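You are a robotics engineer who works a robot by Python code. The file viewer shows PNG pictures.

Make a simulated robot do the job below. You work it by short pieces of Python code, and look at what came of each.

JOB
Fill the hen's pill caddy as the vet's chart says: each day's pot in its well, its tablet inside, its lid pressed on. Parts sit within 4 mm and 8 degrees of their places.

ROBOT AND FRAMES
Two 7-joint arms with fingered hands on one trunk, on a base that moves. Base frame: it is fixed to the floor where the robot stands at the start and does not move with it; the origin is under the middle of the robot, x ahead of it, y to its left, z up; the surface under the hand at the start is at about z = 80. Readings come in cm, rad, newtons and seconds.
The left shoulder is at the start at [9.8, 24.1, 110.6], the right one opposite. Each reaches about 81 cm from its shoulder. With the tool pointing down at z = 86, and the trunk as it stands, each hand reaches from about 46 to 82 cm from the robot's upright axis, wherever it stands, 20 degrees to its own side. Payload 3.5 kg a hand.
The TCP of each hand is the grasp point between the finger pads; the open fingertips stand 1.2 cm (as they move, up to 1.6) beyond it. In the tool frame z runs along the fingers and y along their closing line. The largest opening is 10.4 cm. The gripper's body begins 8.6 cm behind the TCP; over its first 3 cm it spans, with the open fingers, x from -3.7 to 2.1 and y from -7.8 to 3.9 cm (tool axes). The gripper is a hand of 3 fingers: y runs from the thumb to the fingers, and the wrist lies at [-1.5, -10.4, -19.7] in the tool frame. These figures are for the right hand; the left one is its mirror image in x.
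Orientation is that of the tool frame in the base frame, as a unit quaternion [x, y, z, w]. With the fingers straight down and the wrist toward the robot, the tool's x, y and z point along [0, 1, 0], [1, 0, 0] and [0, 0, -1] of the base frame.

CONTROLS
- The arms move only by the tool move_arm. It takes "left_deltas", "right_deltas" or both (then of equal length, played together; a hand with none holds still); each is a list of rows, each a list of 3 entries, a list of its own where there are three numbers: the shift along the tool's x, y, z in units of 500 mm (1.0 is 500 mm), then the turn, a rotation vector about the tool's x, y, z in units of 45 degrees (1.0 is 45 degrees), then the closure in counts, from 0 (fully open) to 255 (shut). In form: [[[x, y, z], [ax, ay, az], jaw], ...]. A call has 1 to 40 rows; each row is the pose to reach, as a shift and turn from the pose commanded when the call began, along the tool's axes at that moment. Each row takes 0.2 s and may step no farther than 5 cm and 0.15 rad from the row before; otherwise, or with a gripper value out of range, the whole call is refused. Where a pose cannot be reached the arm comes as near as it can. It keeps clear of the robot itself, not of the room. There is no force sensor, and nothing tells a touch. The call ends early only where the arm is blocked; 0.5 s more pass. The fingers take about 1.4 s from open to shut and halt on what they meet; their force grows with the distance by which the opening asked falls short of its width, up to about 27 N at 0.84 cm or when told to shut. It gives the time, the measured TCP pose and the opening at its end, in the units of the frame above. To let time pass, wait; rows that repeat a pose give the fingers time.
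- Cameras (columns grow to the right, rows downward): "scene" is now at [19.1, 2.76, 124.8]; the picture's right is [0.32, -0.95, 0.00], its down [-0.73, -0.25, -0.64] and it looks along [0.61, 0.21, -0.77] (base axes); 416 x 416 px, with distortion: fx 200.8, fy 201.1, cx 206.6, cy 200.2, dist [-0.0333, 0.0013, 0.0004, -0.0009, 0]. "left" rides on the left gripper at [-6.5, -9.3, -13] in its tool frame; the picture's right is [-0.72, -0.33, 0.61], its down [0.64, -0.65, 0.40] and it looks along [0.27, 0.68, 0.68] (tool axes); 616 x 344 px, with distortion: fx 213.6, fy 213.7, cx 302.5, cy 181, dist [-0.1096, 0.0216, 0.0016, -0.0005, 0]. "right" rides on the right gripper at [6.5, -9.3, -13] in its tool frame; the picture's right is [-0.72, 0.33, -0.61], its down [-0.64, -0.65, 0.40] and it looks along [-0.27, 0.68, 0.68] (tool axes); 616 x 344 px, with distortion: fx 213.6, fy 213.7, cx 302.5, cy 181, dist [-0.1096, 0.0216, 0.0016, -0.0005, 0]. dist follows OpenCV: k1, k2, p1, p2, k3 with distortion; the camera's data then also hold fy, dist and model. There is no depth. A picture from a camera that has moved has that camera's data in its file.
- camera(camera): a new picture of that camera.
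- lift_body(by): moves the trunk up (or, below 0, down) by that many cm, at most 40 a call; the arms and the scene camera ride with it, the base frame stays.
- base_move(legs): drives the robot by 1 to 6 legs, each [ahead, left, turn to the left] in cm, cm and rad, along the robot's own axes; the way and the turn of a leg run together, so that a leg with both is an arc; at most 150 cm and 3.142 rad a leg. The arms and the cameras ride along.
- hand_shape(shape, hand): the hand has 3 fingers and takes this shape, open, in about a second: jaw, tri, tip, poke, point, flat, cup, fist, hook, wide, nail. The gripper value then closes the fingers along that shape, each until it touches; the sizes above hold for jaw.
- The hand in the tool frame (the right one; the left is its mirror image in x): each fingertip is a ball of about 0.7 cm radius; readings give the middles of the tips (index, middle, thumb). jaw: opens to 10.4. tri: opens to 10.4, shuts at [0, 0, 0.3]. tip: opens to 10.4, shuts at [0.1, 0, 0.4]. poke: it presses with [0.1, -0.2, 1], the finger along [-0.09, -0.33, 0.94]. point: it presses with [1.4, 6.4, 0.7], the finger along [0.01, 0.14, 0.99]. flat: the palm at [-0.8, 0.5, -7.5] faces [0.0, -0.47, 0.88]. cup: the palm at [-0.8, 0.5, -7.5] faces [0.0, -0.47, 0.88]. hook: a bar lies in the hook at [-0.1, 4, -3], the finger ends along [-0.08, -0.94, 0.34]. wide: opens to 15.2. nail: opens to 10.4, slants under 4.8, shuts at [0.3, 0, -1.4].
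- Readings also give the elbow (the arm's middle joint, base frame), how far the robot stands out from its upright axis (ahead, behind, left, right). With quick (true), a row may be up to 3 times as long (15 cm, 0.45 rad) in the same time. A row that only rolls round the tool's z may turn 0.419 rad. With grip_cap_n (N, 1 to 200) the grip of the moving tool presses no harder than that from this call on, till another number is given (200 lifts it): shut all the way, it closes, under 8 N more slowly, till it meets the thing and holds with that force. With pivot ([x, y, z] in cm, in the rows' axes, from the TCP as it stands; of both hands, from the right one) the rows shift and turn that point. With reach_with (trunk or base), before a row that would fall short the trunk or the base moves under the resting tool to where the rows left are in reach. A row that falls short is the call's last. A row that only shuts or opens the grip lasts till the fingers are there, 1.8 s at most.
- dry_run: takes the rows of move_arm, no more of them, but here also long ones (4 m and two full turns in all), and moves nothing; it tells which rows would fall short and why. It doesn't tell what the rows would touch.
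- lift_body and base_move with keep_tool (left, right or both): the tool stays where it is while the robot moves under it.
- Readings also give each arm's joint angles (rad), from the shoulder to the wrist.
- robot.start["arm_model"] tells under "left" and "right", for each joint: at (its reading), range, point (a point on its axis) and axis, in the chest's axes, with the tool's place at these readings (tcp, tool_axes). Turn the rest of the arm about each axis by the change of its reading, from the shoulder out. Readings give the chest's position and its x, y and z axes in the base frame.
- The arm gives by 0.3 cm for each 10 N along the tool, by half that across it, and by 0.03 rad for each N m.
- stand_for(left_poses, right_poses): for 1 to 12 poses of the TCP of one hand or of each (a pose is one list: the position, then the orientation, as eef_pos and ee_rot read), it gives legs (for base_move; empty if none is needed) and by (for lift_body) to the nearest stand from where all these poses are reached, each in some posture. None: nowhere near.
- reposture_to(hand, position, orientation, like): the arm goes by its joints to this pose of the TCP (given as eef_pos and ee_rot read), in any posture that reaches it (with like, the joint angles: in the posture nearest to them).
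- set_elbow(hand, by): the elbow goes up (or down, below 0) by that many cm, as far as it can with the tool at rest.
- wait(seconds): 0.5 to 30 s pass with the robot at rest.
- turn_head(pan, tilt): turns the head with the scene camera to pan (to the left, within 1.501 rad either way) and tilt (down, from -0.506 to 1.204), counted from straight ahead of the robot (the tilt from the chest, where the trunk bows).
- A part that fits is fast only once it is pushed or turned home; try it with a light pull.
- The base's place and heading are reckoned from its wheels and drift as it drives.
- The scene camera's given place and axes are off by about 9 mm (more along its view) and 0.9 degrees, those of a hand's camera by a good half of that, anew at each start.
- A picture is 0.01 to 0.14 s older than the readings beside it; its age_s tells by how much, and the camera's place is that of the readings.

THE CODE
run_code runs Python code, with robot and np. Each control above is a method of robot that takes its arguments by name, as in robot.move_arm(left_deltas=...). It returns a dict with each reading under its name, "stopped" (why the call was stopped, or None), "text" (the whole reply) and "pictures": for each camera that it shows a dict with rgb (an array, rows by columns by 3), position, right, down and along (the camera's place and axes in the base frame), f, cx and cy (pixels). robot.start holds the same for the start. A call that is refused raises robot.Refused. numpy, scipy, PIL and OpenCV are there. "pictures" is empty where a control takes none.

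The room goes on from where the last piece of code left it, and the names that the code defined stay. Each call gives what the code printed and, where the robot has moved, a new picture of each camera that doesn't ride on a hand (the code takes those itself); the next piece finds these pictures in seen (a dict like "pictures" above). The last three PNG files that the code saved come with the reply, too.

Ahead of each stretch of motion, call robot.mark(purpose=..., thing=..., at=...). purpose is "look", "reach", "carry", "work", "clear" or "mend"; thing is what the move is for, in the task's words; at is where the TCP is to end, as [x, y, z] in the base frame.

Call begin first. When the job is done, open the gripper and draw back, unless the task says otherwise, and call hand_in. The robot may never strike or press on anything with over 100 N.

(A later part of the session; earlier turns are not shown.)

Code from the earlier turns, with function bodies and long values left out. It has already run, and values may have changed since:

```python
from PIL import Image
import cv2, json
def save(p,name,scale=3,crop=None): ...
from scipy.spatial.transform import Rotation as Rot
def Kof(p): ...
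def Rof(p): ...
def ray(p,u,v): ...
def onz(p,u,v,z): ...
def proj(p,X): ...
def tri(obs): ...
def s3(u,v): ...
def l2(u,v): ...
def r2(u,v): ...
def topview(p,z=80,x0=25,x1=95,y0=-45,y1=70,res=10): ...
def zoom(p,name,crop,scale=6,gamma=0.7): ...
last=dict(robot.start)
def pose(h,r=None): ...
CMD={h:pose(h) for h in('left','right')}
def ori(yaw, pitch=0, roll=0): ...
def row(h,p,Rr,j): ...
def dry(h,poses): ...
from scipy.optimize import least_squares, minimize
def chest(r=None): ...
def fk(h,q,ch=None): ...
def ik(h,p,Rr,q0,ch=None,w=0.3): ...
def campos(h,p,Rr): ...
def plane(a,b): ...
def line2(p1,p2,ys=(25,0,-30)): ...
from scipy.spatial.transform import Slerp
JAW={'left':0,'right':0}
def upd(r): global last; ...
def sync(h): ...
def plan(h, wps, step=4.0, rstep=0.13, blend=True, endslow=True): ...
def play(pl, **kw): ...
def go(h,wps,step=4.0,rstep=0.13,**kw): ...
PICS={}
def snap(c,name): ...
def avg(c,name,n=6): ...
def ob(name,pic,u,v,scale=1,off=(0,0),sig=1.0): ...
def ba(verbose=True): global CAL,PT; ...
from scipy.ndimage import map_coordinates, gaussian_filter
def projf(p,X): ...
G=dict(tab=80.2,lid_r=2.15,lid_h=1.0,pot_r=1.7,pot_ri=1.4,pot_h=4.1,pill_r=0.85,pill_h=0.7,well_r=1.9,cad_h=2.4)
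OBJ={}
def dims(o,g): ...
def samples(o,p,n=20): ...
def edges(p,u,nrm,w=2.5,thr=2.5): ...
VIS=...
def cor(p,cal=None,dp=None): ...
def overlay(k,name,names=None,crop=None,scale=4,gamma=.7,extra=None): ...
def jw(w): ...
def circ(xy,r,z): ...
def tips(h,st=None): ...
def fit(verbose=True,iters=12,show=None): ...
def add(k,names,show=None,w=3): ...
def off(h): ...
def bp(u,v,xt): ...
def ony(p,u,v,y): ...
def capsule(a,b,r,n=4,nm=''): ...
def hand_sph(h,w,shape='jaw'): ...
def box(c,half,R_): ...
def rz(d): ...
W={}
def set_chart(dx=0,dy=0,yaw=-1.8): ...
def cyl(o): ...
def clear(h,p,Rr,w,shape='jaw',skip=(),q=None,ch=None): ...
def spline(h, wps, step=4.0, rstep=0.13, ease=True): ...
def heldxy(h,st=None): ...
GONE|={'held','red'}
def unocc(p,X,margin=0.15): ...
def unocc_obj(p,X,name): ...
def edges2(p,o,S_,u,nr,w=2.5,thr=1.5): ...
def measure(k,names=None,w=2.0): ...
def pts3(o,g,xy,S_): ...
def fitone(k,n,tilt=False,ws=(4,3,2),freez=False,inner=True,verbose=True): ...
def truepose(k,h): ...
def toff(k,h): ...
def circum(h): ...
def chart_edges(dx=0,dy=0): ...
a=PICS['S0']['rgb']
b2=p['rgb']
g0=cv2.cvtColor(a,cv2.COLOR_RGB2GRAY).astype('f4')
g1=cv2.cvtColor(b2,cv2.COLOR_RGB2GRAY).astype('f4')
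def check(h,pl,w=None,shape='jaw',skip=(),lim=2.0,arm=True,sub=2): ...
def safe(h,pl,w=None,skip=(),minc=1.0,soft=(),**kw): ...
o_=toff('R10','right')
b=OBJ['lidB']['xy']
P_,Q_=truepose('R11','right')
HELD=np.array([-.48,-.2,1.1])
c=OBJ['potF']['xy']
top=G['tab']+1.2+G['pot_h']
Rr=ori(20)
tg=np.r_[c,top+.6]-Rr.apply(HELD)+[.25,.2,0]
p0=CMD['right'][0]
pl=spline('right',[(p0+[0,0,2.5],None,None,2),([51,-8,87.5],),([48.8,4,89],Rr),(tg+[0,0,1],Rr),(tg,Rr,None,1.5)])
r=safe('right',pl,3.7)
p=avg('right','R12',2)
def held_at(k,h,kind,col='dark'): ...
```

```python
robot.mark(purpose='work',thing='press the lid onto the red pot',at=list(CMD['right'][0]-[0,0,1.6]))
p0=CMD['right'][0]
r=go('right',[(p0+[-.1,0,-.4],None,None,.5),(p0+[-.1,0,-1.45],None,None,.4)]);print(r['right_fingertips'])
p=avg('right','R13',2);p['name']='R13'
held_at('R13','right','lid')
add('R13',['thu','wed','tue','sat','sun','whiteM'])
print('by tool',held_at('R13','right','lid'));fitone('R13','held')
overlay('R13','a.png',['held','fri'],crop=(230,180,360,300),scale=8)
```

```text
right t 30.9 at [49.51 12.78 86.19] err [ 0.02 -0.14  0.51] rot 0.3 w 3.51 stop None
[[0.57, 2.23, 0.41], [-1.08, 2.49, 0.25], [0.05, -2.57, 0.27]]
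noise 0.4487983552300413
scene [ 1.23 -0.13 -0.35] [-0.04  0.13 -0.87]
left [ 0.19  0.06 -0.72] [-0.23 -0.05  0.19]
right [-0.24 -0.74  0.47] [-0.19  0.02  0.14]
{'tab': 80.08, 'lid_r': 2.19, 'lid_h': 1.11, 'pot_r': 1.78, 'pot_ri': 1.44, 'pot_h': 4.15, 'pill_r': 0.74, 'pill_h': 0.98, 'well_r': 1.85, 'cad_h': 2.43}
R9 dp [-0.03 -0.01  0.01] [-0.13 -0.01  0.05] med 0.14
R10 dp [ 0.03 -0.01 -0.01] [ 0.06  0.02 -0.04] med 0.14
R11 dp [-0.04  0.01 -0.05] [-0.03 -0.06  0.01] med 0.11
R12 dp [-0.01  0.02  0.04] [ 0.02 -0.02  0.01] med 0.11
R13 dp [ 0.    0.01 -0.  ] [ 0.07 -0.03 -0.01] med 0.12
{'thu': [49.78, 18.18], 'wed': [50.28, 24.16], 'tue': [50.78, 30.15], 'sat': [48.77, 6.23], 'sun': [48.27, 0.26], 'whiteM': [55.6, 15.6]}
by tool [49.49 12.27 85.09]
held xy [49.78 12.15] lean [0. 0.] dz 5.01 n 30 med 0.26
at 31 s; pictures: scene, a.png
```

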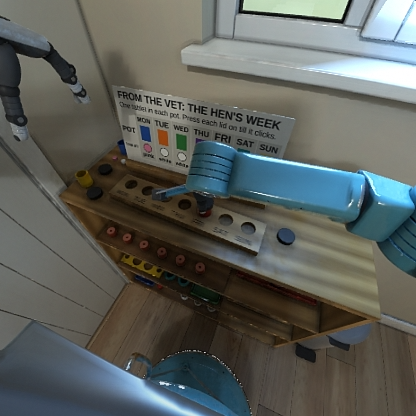

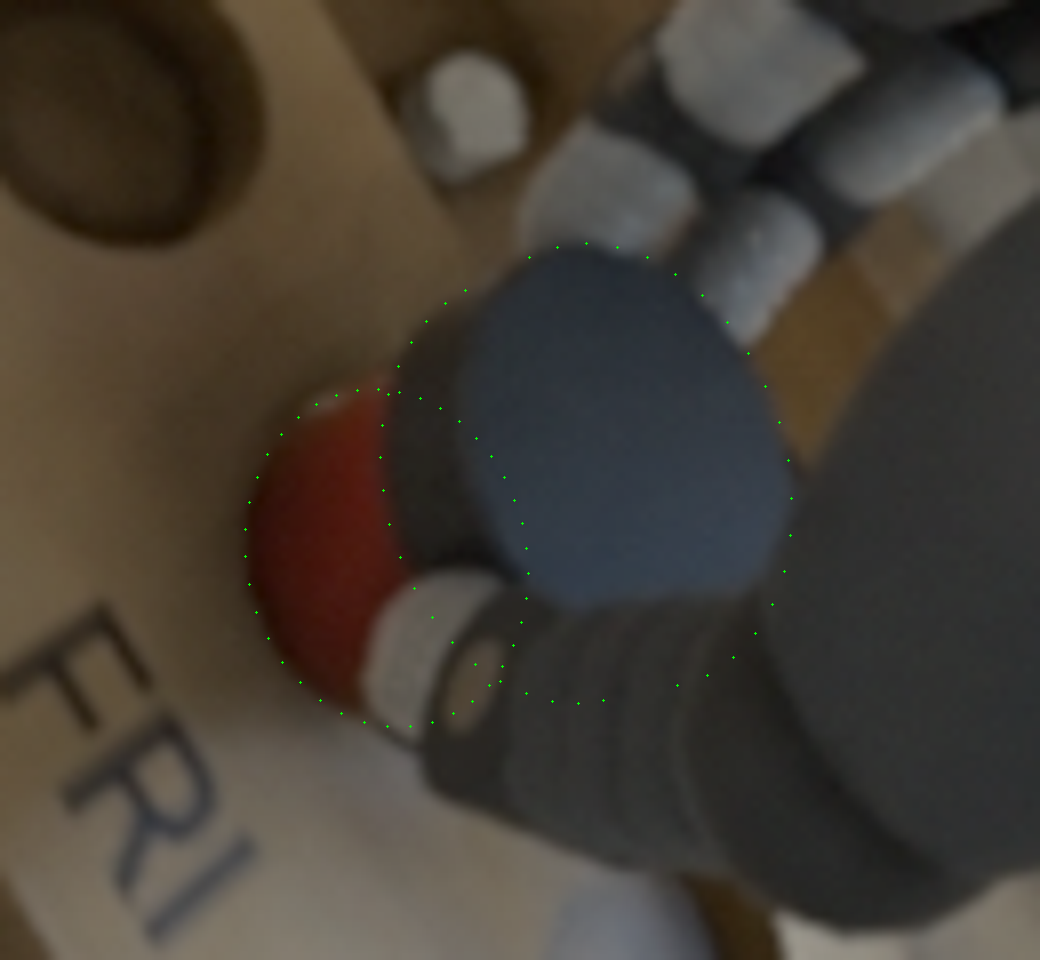

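```python
def lidfit(k,xy,zb,r=None,h=None,fix=(),ws=(4,2.5,1.5),name=None,crop=None,verbose=True):
    p=cor(PICS[k]);x=np.array([xy[0],xy[1],zb,0,0,r or G['lid_r'],h or G['lid_h']]);x00=x.copy()
    if 'sm' not in p: PICS[k]['sm']=p['sm']=[gaussian_filter(p['rgb'][...,c].astype(float),0.5) for c in range(3)]
    def P3(x,T,F):
        Rl=Rot.from_rotvec([-x[4],x[3],0]);return Rl.apply(np.c_[x[5]*np.cos(T),x[5]*np.sin(T),F*x[6]])+x[:3]
    v=p['position'][:2]-xy;a=np.arctan2(v[1],v[0]);b=np.arccos(min(1,x[5]/np.linalg.norm(v)))
    T=np.r_[np.linspace(a+b,a+2*np.pi-b,40),np.linspace(a-b+.35,a+b-.35,30),np.linspace(a-b,a+b,34)];F=np.r_[np.ones(70),np.zeros(34)];ty=np.r_[np.zeros(40),np.ones(30),2*np.ones(34)]
    for w in ws:
        X=P3(x,T,F);u=projf(p,X);t=projf(p,P3(x,T+.01,F))-u;t/=np.linalg.norm(t,axis=1)[:,None];nr=np.c_[t[:,1],-t[:,0]]
        e,ok=edges(p,u,nr,w,1.5);ok&=unocc(p,X,-.05)
        sg=np.array([100 if i in fix else (1e-3 if i<5 else 100) for i in range(7)]);
        if 'free_rh' in fix: sg[5:]=1e-3
        s=least_squares(lambda y:np.r_[((projf(p,P3(y,T,F))-e)*nr).sum(1)[ok],(y-x00)*sg],x,loss='cauchy',f_scale=.4);x=s.x
    if verbose: print(k,'bottom centre',x[:3],'tilt deg',np.degrees(x[3:5]),'r,h',x[5:],'n',[int((ok&(ty==i)).sum()) for i in range(3)],'med',round(np.median(np.abs(s.fun[:-7])),2))
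    if name:
        c=projf(p,x[:3])[0].astype(int);overlay(k,name,[],crop=(c[0]-55,c[1]-55,c[0]+65,c[1]+55),scale=8,extra=P3(x,T,F)[ok])
    return x
x=lidfit('R11',[60.2,-7.55],80.08,fix=(2,3,4,'free_rh'));LR,LH=x[5:]
x=lidfit('R10',[60.2,-7.55],80.08,fix=(2,3,4,'free_rh'))
lidfit('R11',[60.2,-7.55],80.08,LR,LH,name='a.png')
lidfit('R12',[49.45,12.2],86.05,LR,LH,name='b.png')
lidfit('R13',[49.5,12.2],85.3,LR,LH,name='c.png')
```

```text
R11 bottom centre [60.12 -7.55 80.08] tilt deg [0.03 0.01] r,h [2.18 1.17] n [20, 17, 20] med 0.12
R10 bottom centre [60.22 -7.5  80.08] tilt deg [-0.   -0.07] r,h [2.16 1.19] n [29, 22, 28] med 0.12
R11 bottom centre [60.08 -7.54 80.14] tilt deg [0.66 0.31] r,h [2.18 1.17] n [20, 17, 20] med 0.11
R12 bottom centre [47.86 12.49 87.95] tilt deg [10.19 -0.71] r,h [2.18 1.17] n [18, 17, 24] med 0.37
R13 bottom centre [49.34 12.21 85.56] tilt deg [6.6  3.05] r,h [2.18 1.17] n [19, 17, 19] med 0.14
at 31 s; pictures: a.png, b.png, c.png
```

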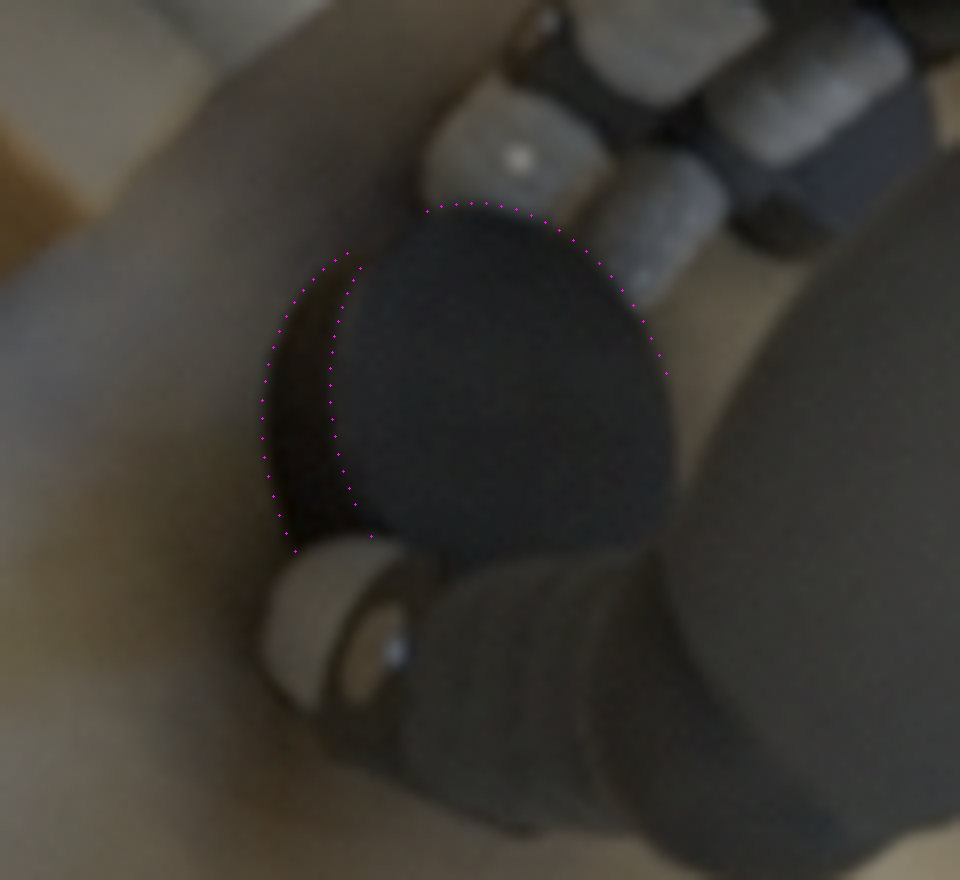

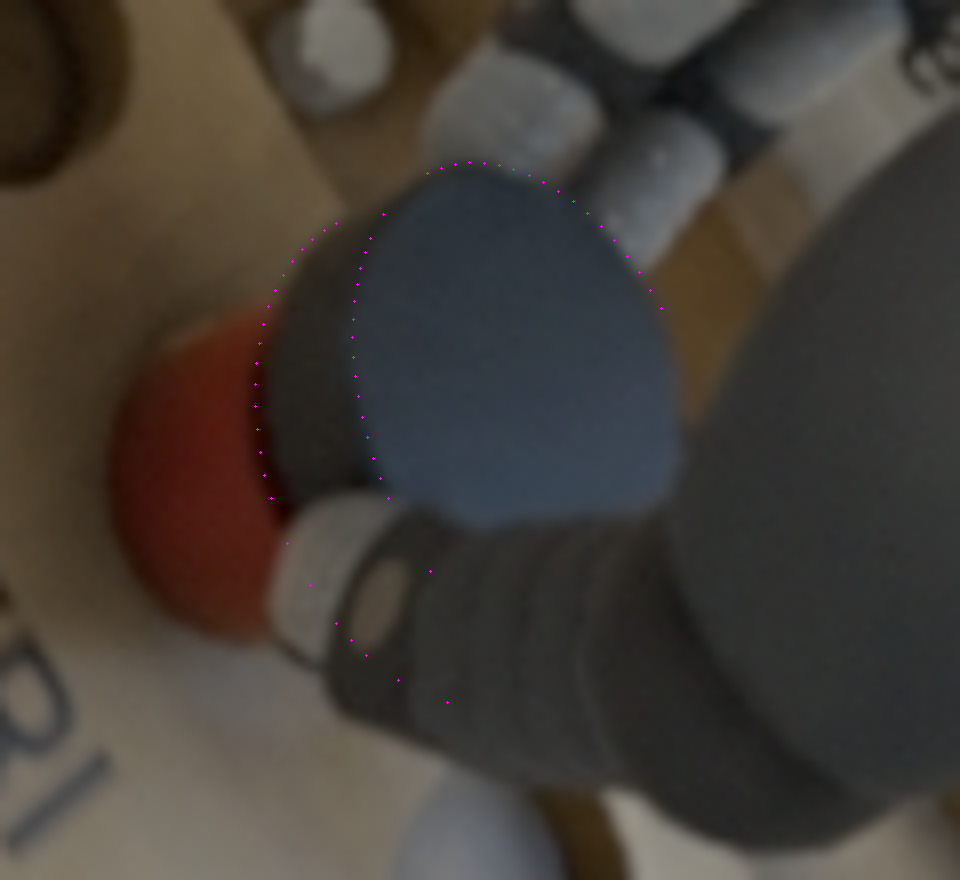

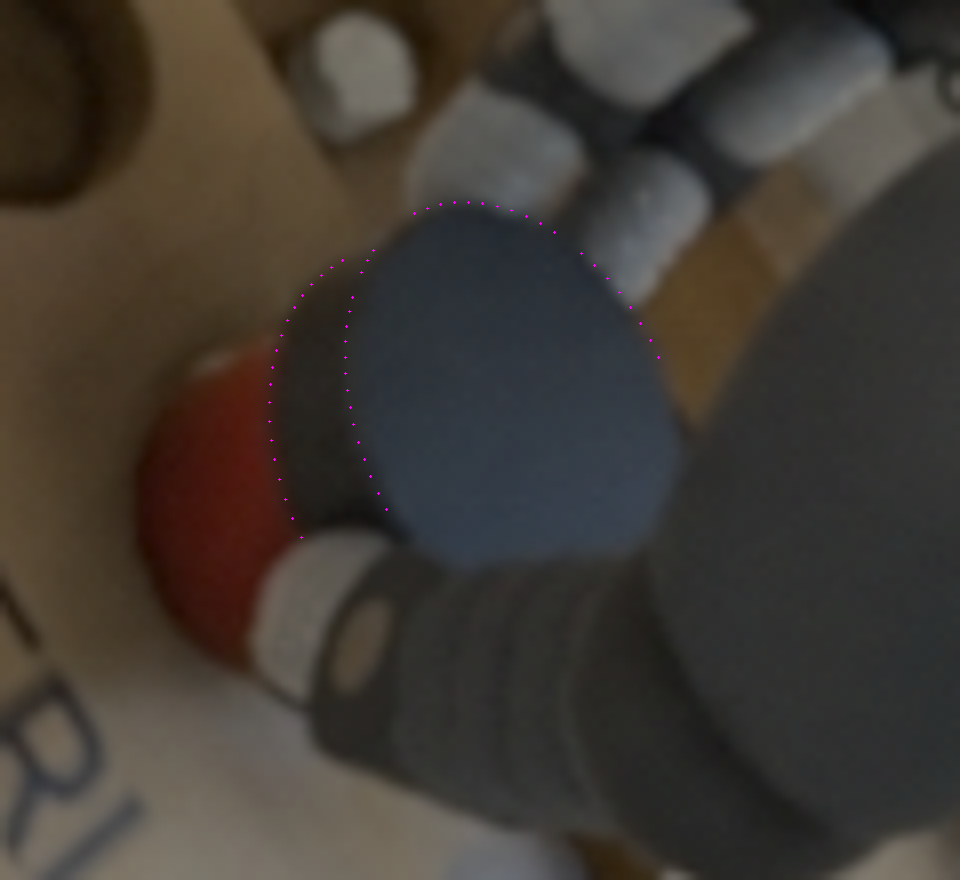

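```python
lidfit('R13',[49.5,12.2],85.25,LR,LH,fix=(2,));lidfit('R12',[49.5,12.2],86.1,LR,LH,fix=(2,),ws=(2,1.5))
robot.mark(purpose='mend',thing='lid on the red pot',at=list(CMD['right'][0]+[-.2,0,.8]))
p0=CMD['right'][0]
r=go('right',[(p0+[0,0,.6],),(p0+[-.22,-.02,.85],)]);print(r['right_fingertips'])
p=avg('right','R14',2);p['name']='R14'
held_at('R14','right','lid')
add('R14',['thu','wed','tue','sat','sun','whiteM'])
x=held_at('R14','right','lid');print('by tool',x)
lidfit('R14',x[:2],x[2]+.15,LR,LH,fix=(2,),name='a.png');lidfit('R14',x[:2],x[2]+.15,LR,LH,ws=(2,1.5))
p=avg('scene','S4',3);p['name']='S4';zoom(p,'b.png',(180,185,230,230),16)
```

```text
R13 bottom centre [49.6  12.17 85.25] tilt deg [4.81 2.06] r,h [2.18 1.17] n [20, 17, 19] med 0.16
R12 bottom centre [49.5  12.19 86.1 ] tilt deg [1.47 2.17] r,h [2.18 1.17] n [20, 1, 16] med 0.16
right t 31.7 at [49.17 12.79 86.42] err [-0.1  -0.11 -0.11] rot 0.1 w 3.51 stop None
[[0.57, 2.23, 0.41], [-1.11, 2.54, 0.43], [0.1, -2.67, 0.35]]
noise 1.834572888351958
scene [ 1.23 -0.13 -0.38] [-0.04  0.12 -0.88]
left [ 0.18  0.06 -0.75] [-0.25 -0.05  0.19]
right [-0.23 -0.74  0.46] [-0.18  0.01  0.14]
{'tab': 80.08, 'lid_r': 2.19, 'lid_h': 1.12, 'pot_r': 1.78, 'pot_ri': 1.44, 'pot_h': 4.15, 'pill_r': 0.74, 'pill_h': 0.99, 'well_r': 1.85, 'cad_h': 2.44}
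R10 dp [ 0.03 -0.01 -0.01] [ 0.06  0.02 -0.03] med 0.14
R11 dp [-0.05  0.01 -0.05] [-0.03 -0.06  0.02] med 0.11
R12 dp [-0.01  0.01  0.03] [ 0.   -0.04  0.02] med 0.1
R13 dp [-0.    0.   -0.01] [ 0.06 -0.04 -0.  ] med 0.12
R14 dp [0.04 0.05 0.07] [ 0.05  0.05 -0.05] med 0.12
{'thu': [49.77, 18.19], 'wed': [50.27, 24.17], 'tue': [50.77, 30.17], 'sat': [48.76, 6.24], 'sun': [48.26, 0.26], 'whiteM': [55.58, 15.61]}
by tool [49.23 12.2  85.29]
R14 bottom centre [49.3  12.26 85.44] tilt deg [ 4.86 -2.58] r,h [2.18 1.17] n [20, 16, 19] med 0.4
R14 bottom centre [48.38 12.38 86.49] tilt deg [ 8.5  -0.83] r,h [2.18 1.17] n [20, 15, 21] med 0.13
noise 0.5323846599802686
at 32 s; pictures: scene, a.png, b.png
```

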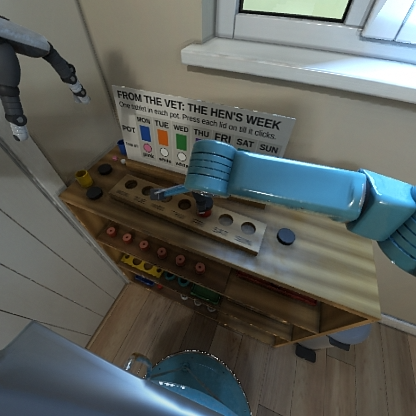

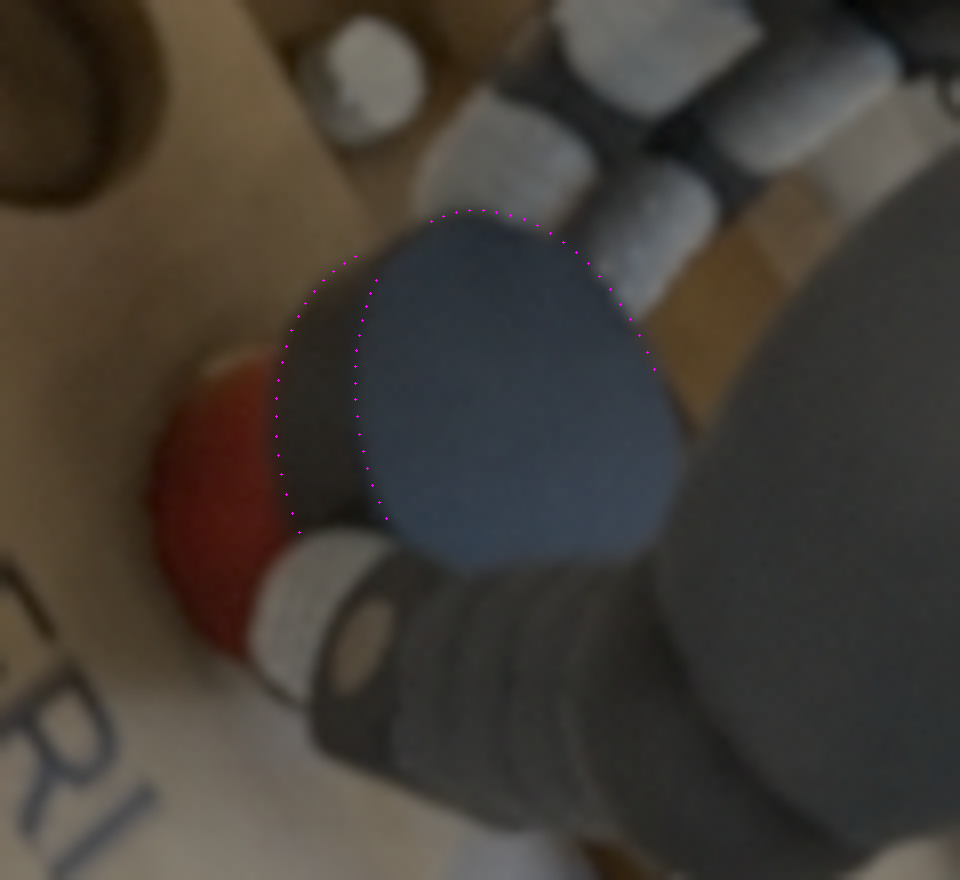

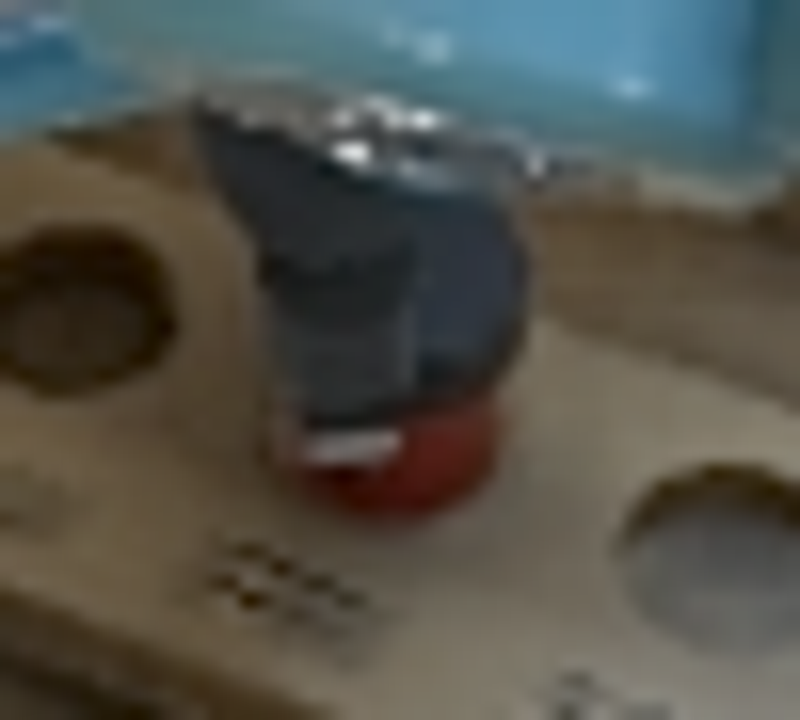

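```python
robot.mark(purpose='work',thing='press the lid onto the red pot',at=list(CMD['right'][0]-[0,0,1.0]))
p0=CMD['right'][0]
r=go('right',[(p0+[-.1,0,-1.0],None,None,.3)]);print(r['right_fingertips'])
def lidlook(k,h,wells,name='a.png',dz=.15):
    p=avg(h,k,2);p['name']=k
    held_at(k,h,'lid');VIS[k]=wells
    measure(k,w=3);fit(False,8);measure(k,w=1.5);fit(False,8)
    x=held_at(k,h,'lid');print('tcp',truepose(k,h)[0],'lid by tool',x)
    return lidfit(k,x[:2],x[2]+dz,LR,LH,fix=(2,),name=name)
lidlook('R15','right',['thu','wed','tue','sat','sun','whiteM'],dz=.2)
```

```text
right t 32.8 at [49.08 12.86 85.95] err [-0.09 -0.04  0.42] rot 0.2 w 3.54 stop None
[[0.57, 2.23, 0.41], [-1.11, 2.54, 0.43], [0.03, -2.6, 0.27]]
noise 2.0038508003624282
tcp [49.17 12.85 85.98] lid by tool [49.16 12.34 84.88]
R15 bottom centre [49.32 12.16 85.08] tilt deg [6.92 8.57] r,h [2.18 1.17] n [21, 10, 19] med 0.24
at 33 s; pictures: scene, a.png
```

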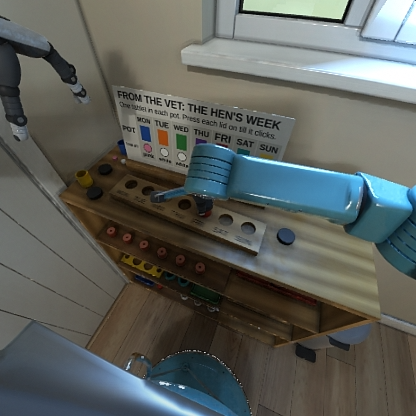

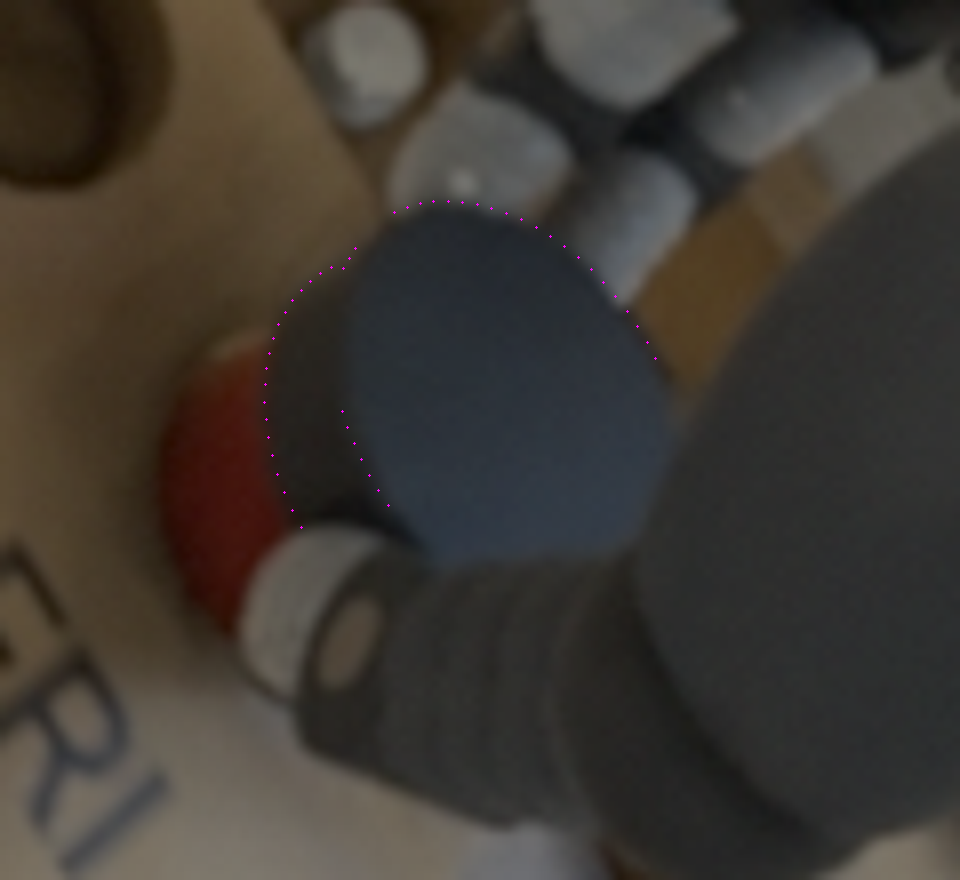

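```python
robot.mark(purpose='mend',thing='lid on the red pot',at=list(CMD['right'][0]+[0,0,3]))
p0=CMD['right'][0]
r=go('right',[(p0+[-.05,-.05,.42],)])
r=go('right',[(None,None,jw(5.6))])
r=go('right',[(p0+[0,0,3.6],None,jw(5),2)])
p=avg('right','R16',2);p['name']='R16'
OBJ['held']['on']=False
add('R16',['thu','wed','tue','sat','sun','whiteM'])
lidfit('R16',[49.3,12.2],85.0,LR,LH,name='a.png')
for z in(84.6,85,85.4): lidfit('R16',[49.3,12.2],z,LR,LH,fix=(2,))
p=avg('scene','S4',3);p['name']='S4';zoom(p,'b.png',(180,185,230,230),16)
```

```text
right t 33.3 at [49.   12.68 86.  ] err [-0.12 -0.17  0.05] rot 0.2 w 3.54 stop None
right t 34.7 at [48.84 12.64 85.95] err [-0.28 -0.21  0.  ] rot 0.1 w 5.51 stop None
right t 35.6 at [49.02 12.65 89.06] err [-0.15 -0.25 -0.07] rot 0.1 w 4.95 stop None
noise 0.8237613888049935
scene [ 1.24 -0.12 -0.41] [-0.04  0.1  -0.9 ]
left [ 0.18  0.07 -0.78] [-0.26 -0.06  0.17]
right [-0.22 -0.73  0.45] [-0.15 -0.02  0.13]
{'tab': 80.08, 'lid_r': 2.19, 'lid_h': 1.11, 'pot_r': 1.78, 'pot_ri': 1.44, 'pot_h': 4.15, 'pill_r': 0.74, 'pill_h': 0.98, 'well_r': 1.85, 'cad_h': 2.44}
R12 dp [-0.02  0.01  0.01] [-0.   -0.06 -0.  ] med 0.1
R13 dp [-0.01  0.   -0.03] [ 0.05 -0.06 -0.03] med 0.11
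R14 dp [0.04 0.05 0.06] [ 0.04  0.03 -0.07] med 0.11
R15 dp [ 0.05 -0.02  0.03] [0.09 0.08 0.07] med 0.12
R16 dp [ 0.01 -0.01  0.07] [-0.04  0.06  0.14] med 0.12
{'thu': [49.75, 18.2], 'wed': [50.24, 24.18], 'tue': [50.74, 30.18], 'sat': [48.75, 6.24], 'sun': [48.25, 0.25], 'whiteM': [55.56, 15.62]}
R16 bottom centre [49.08 12.19 84.71] tilt deg [ 4.13 -1.04] r,h [2.18 1.17] n [27, 22, 29] med 0.13
R16 bottom centre [49.15 12.17 84.6 ] tilt deg [ 3.64 -1.26] r,h [2.18 1.17] n [27, 23, 29] med 0.14
R16 bottom centre [48.89 12.27 85.  ] tilt deg [ 3.9  -1.05] r,h [2.13 1.17] n [27, 23, 29] med 0.14
R16 bottom centre [49.49 12.2  85.4 ] tilt deg [0.11 8.93] r,h [2.18 1.17] n [22, 8, 16] med 0.6
noise 0.5339313831748836
at 36 s; pictures: scene, a.png, b.png
```

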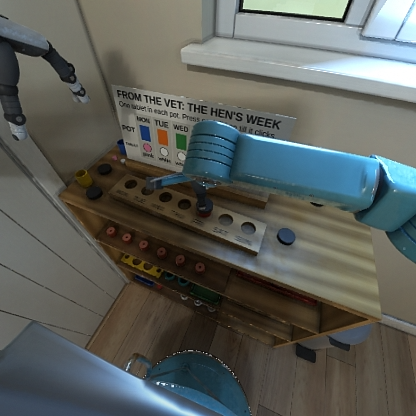

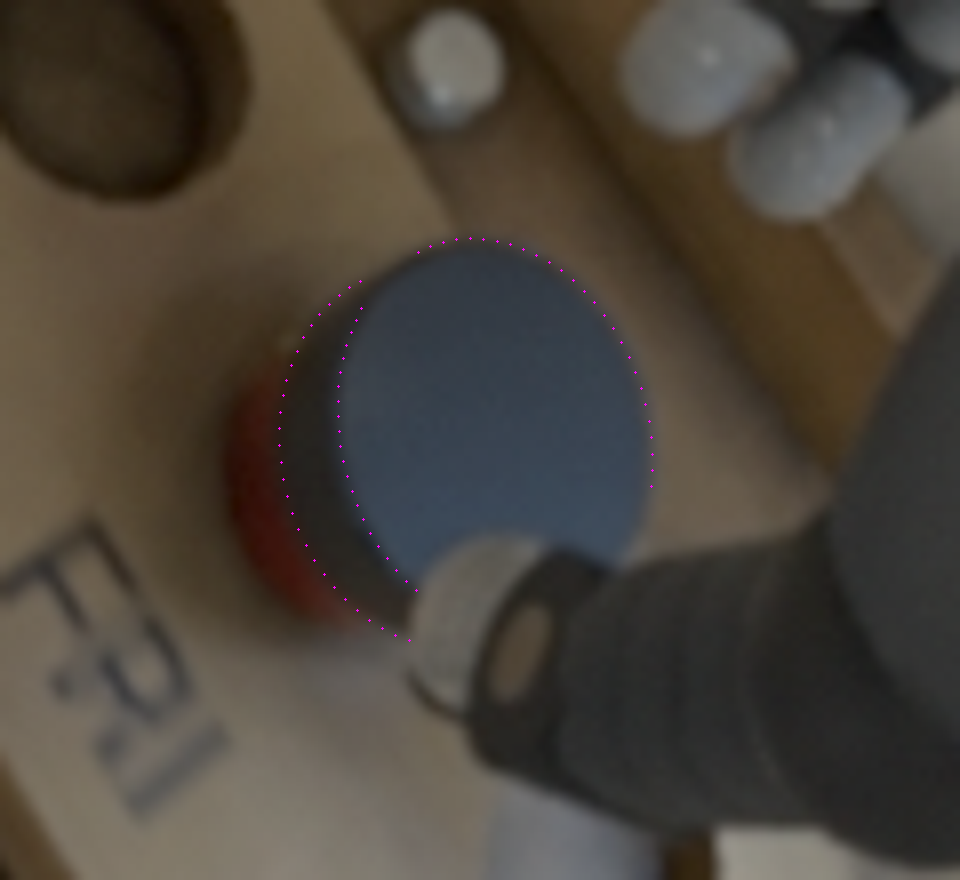

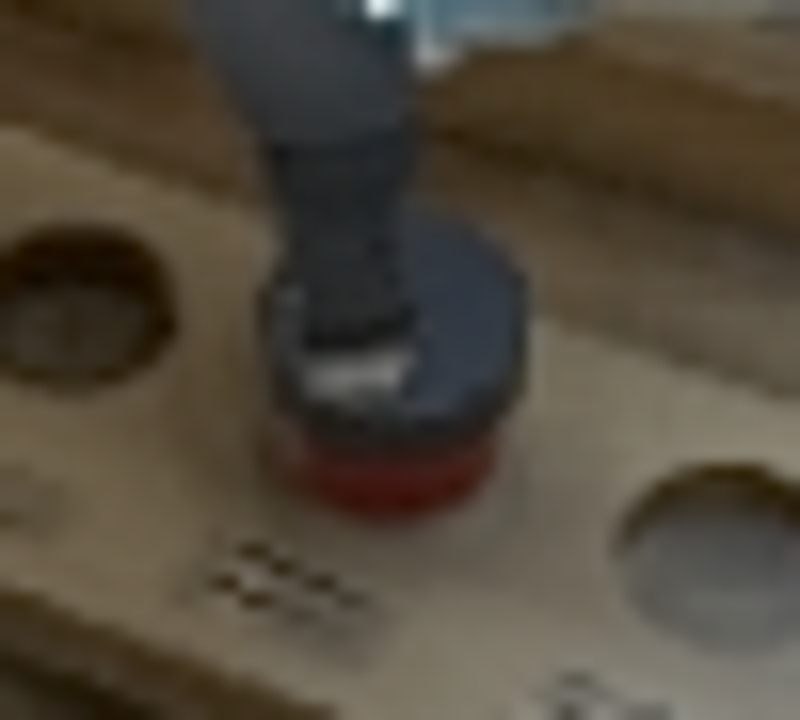

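```python
c=np.array([49.25,12.2]);Rr=CMD['right'][1];o_=toff('R16','right')
tg=np.r_[c,87.1]-Rr.apply([-.15,.1,0])-o_
robot.mark(purpose='work',thing='press the lid home on the red pot',at=list(tg-[0,0,1]))
r=go('right',[(CMD['right'][0]-[0,0,.5],None,jw(.3))]);
r=go('right',[(tg,None,None,1)]);print(r['right_fingertips'])
for dz in(.5,.9,1.3):
    r=go('right',[(tg-[0,0,dz],None,None,.4)]);print(r['right_fingertips'])
p=avg('right','R17',2);p['name']='R17'
add('R17',['thu','wed','tue','sat','sun','whiteM'])
print(truepose('R17','right')[0])
lidfit('R17',[49.25,12.2],84.5,LR,LH,name='a.png',fix=(2,))
```

```text
right t 36.3 at [49.02 12.7  88.64] err [-0.15 -0.2   0.01] rot 0.1 w 3.72 stop None
right t 37.5 at [49.06 12.58 87.11] err [-0.13  0.01 -0.09] rot 0.1 w 0.5 stop None
[[0.59, 0.88, 0.33], [-1.11, 0.87, 0.39], [0.01, -1.17, 0.33]]
right t 38.2 at [49.07 12.53 86.9 ] err [-0.12 -0.04  0.2 ] rot 0.2 w 0.4 stop None
[[0.57, 0.81, 0.44], [-1.11, 0.87, 0.39], [0.1, -0.95, 0.33]]
right t 39.0 at [49.04 12.52 87.03] err [-0.15 -0.05  0.73] rot 0.3 w 0.1 stop None
[[0.59, 0.95, 0.37], [-1.11, 0.87, 0.39], [-0.18, -0.9, 0.29]]
right t 39.5 at [49.04 12.54 86.98] err [-0.15 -0.03  1.08] rot 0.5 w 0.35 stop None
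[[0.59, 0.95, 0.37], [-1.11, 0.87, 0.39], [-0.18, -0.9, 0.29]]
noise 0.8720395399174469
scene [ 1.25 -0.12 -0.42] [-0.05  0.09 -0.91]
left [ 0.18  0.07 -0.8 ] [-0.27 -0.07  0.17]
right [-0.21 -0.73  0.45] [-0.14 -0.03  0.13]
{'tab': 80.08, 'lid_r': 2.19, 'lid_h': 1.12, 'pot_r': 1.78, 'pot_ri': 1.44, 'pot_h': 4.15, 'pill_r': 0.75, 'pill_h': 0.98, 'well_r': 1.85, 'cad_h': 2.44}
R13 dp [-0.02  0.   -0.03] [ 0.04 -0.07 -0.03] med 0.11
R14 dp [0.03 0.05 0.05] [ 0.03  0.03 -0.08] med 0.11
R15 dp [ 0.05 -0.02  0.03] [0.08 0.08 0.07] med 0.11
R16 dp [ 0.01 -0.01  0.06] [-0.05  0.06  0.14] med 0.11
R17 dp [0.05 0.02 0.07] [0.07 0.06 0.01] med 0.12
{'thu': [49.74, 18.2], 'wed': [50.23, 24.18], 'tue': [50.73, 30.18], 'sat': [48.74, 6.24], 'sun': [48.25, 0.25], 'whiteM': [55.55, 15.63]}
[49.13 12.5  86.97]
R17 bottom centre [48.99 12.25 84.5 ] tilt deg [5.81 0.09] r,h [2.14 1.17] n [13, 26, 34] med 0.17
at 40 s; pictures: scene, a.png
```

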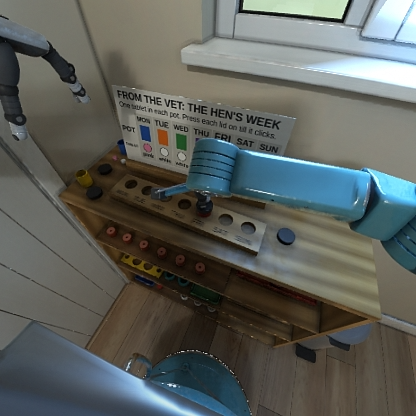

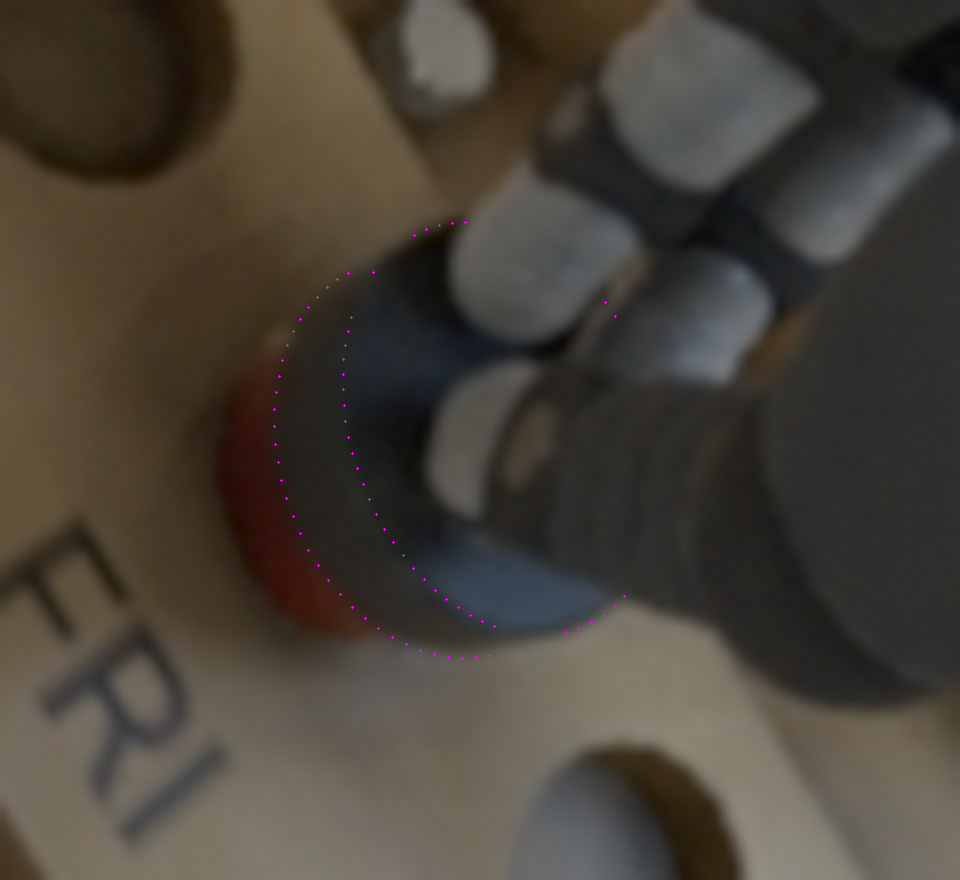

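```python
o_=np.array([-.1,-.05,0]);base=np.r_[c,85.8]-Rr.apply([-.25,-.05,0])-o_
robot.mark(purpose='work',thing='light pull on the lid of the red pot',at=list(base+[0,0,1.8]))
r=go('right',[(base+[0,0,1.9],None,None,2)])
r=go('right',[(None,None,jw(5.4))])
r=go('right',[(base,None,None,1)])
r=go('right',[(None,None,255)],grip_cap_n=4);print(r['right_fingertips'])
p=avg('right','R18',2);p['name']='R18'
r=go('right',[(base+[0,0,.5],None,None,.25)])
p=avg('right','R19',2);p['name']='R19'
zoom(PICS['R18'],'a.png',(230,180,360,300),8);zoom(PICS['R19'],'b.png',(230,180,360,300),8)
```

```text
right t 40.2 at [49.16 12.42 87.67] err [-0.15 -0.08 -0.03] rot 0.0 w 0.33 stop None
right t 41.4 at [49.18 12.44 87.65] err [-0.13 -0.06 -0.05] rot 0.0 w 5.29 stop None
right t 42.2 at [49.04 12.33 85.7 ] err [-0.27 -0.17 -0.1 ] rot 0.2 w 5.38 stop None
right t 43.5 at [49.04 12.33 85.71] err [-0.27 -0.17 -0.09] rot 0.0 w 3.84 stop None
[[0.59, 2.39, 0.39], [-0.94, 2.6, 0.39], [0.01, -2.75, 0.27]]
noise 0.6526563915735427
right t 44.3 at [49.19 12.32 86.17] err [-0.12 -0.18 -0.13] rot 0.0 w 3.8 stop None
noise 3.823597006191483
at 44 s; pictures: scene, a.png, b.png
```

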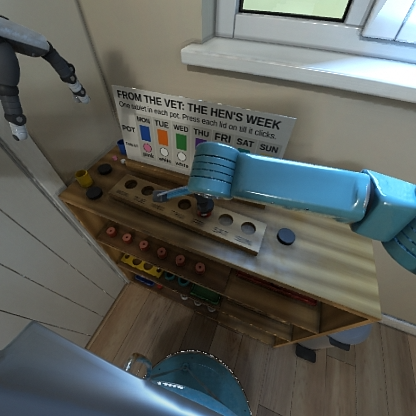

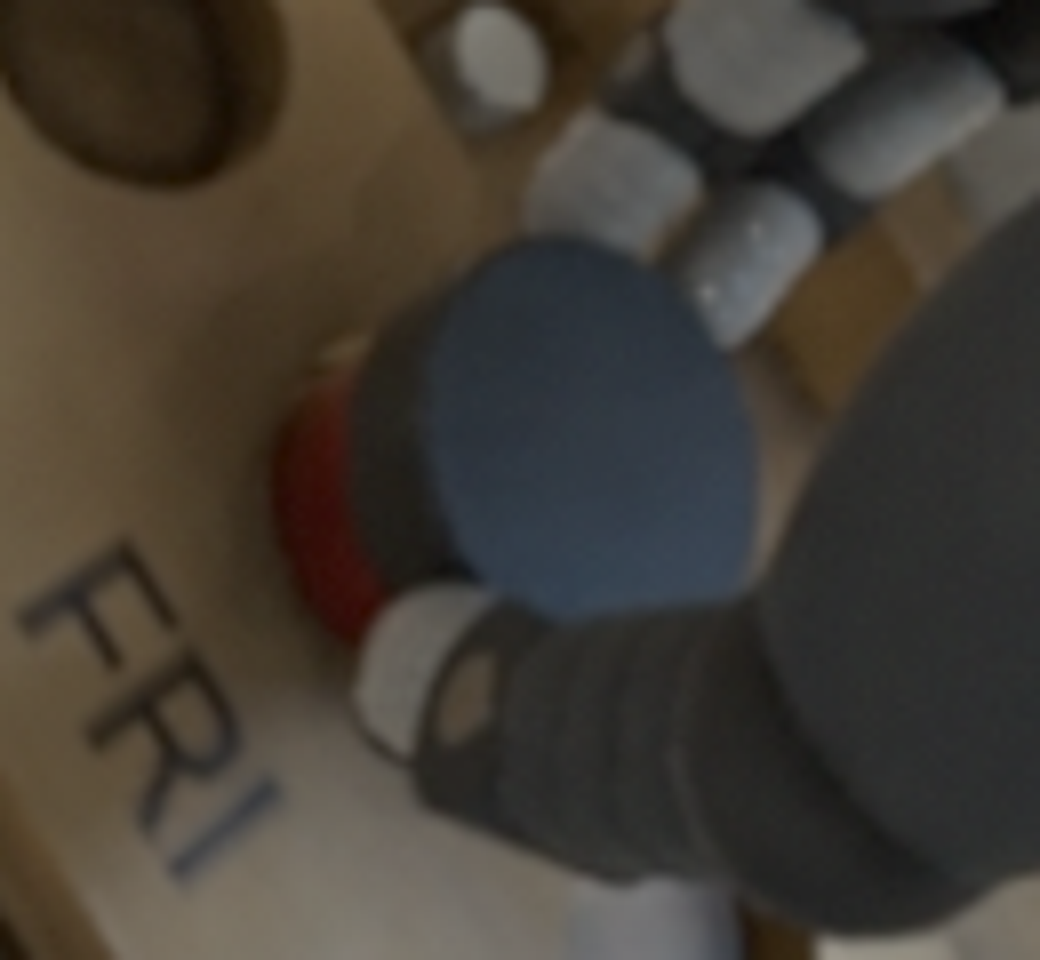

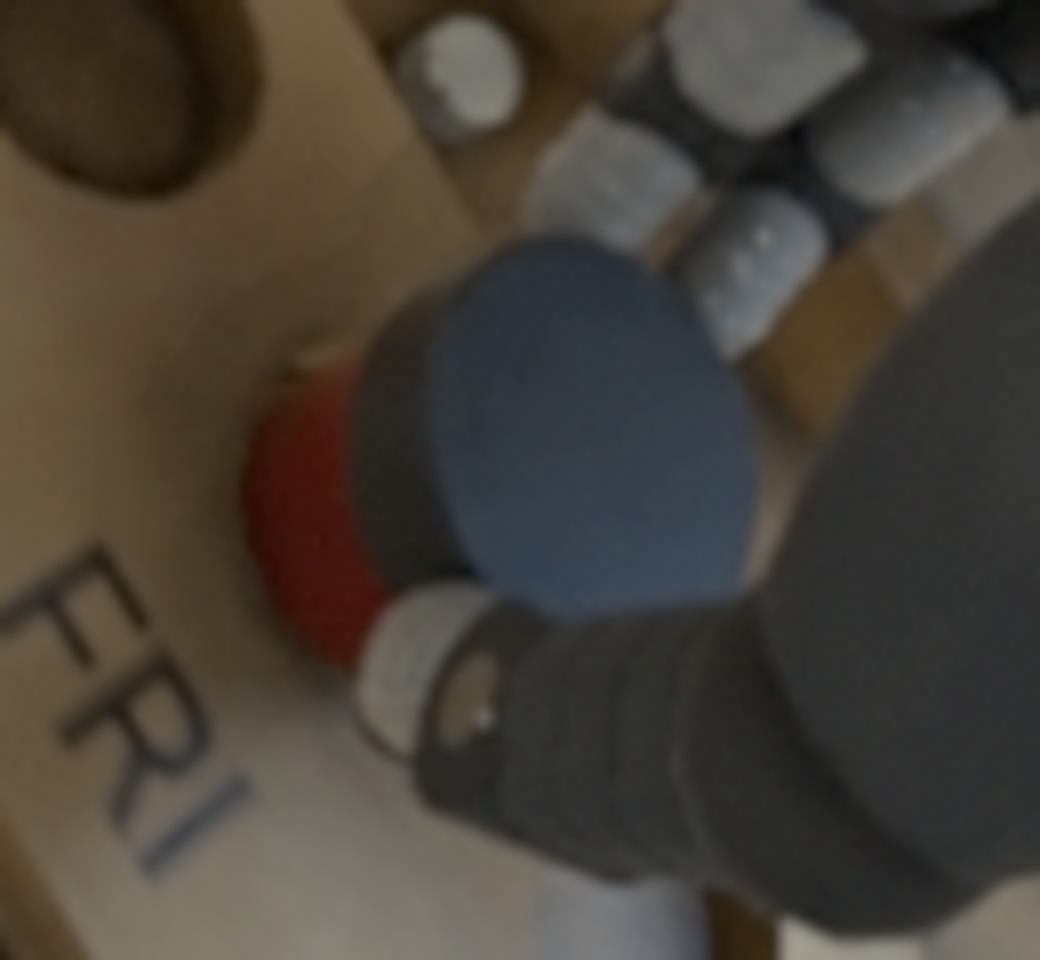

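```python
r=go('right',[(base+[0,0,2.0],None,None,.5)])
p=avg('right','R20',2);p['name']='R20'
zoom(p,'a.png',(230,180,360,300),8)
p=avg('scene','S4',3);p['name']='S4';zoom(p,'b.png',(180,185,230,230),16)
```

```text
right t 45.2 at [49.09 12.24 87.81] err [-0.22 -0.26  0.01] rot 0.0 w 3.81 stop None
noise 0.43629426532769555
noise 0.5327634080613565
at 45 s; pictures: scene, a.png, b.png
```

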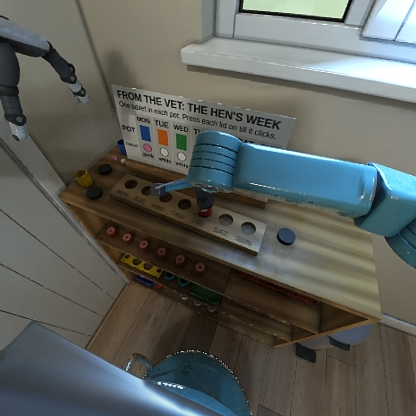

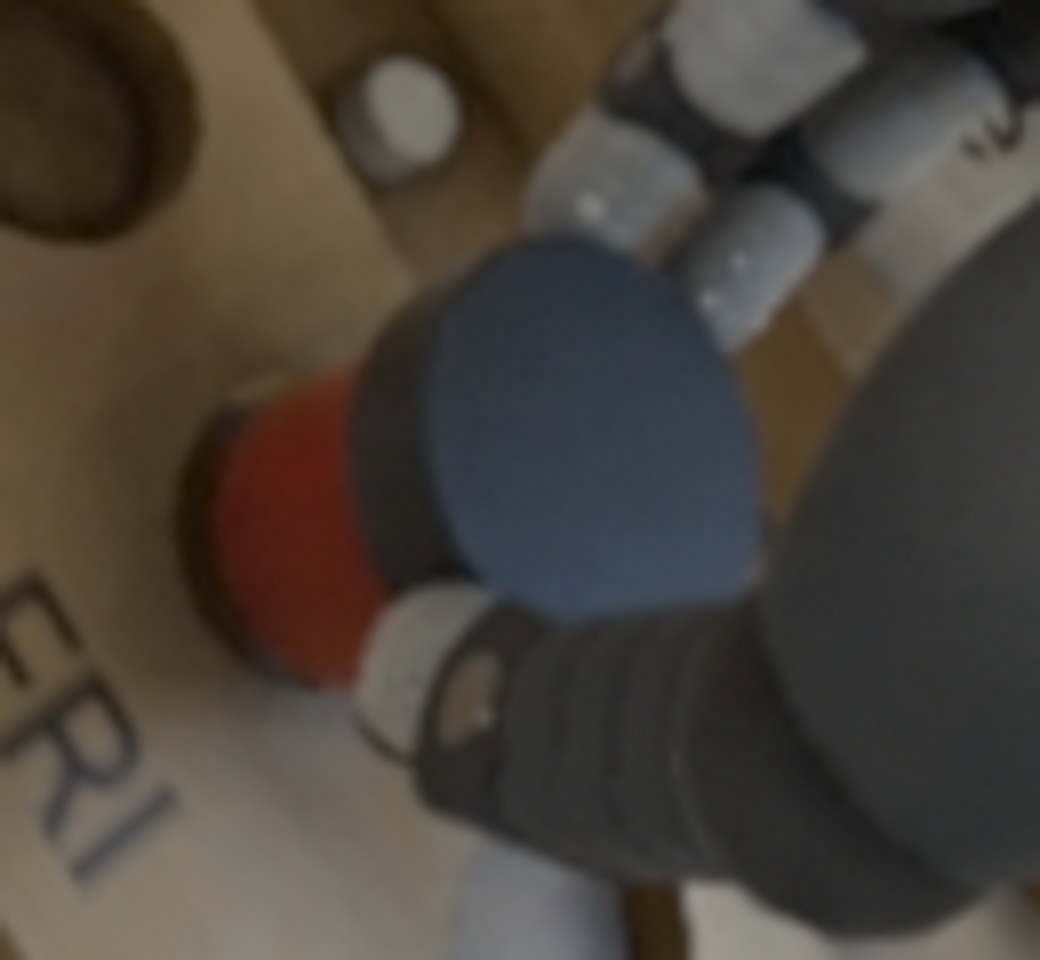

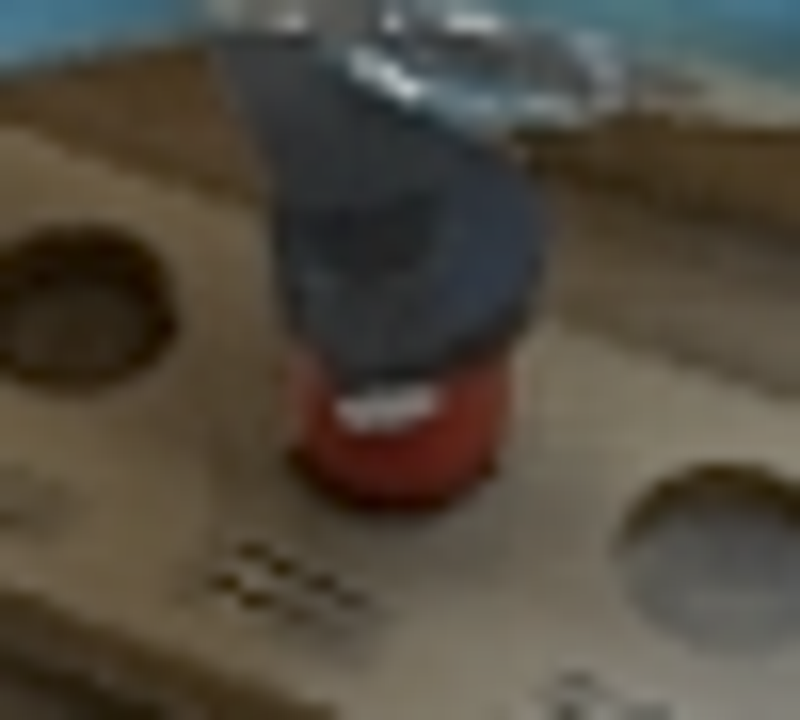

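```python
robot.mark(purpose='carry',thing='red pot back into the Friday well',at=list(base))
r=go('right',[(base+[0.03,0.1,1.2],None,None,.5),(base+[0.05,.1,-.05],None,None,.45)])
p=avg('right','R21',2);p['name']='R21'
zoom(p,'a.png',(230,180,360,300),8)
```

```text
right t 46.7 at [49.15 12.51 85.83] err [-0.21 -0.09  0.08] rot 0.2 w 3.58 stop None
noise 0.5775901666163294
at 47 s; pictures: scene, a.png
```

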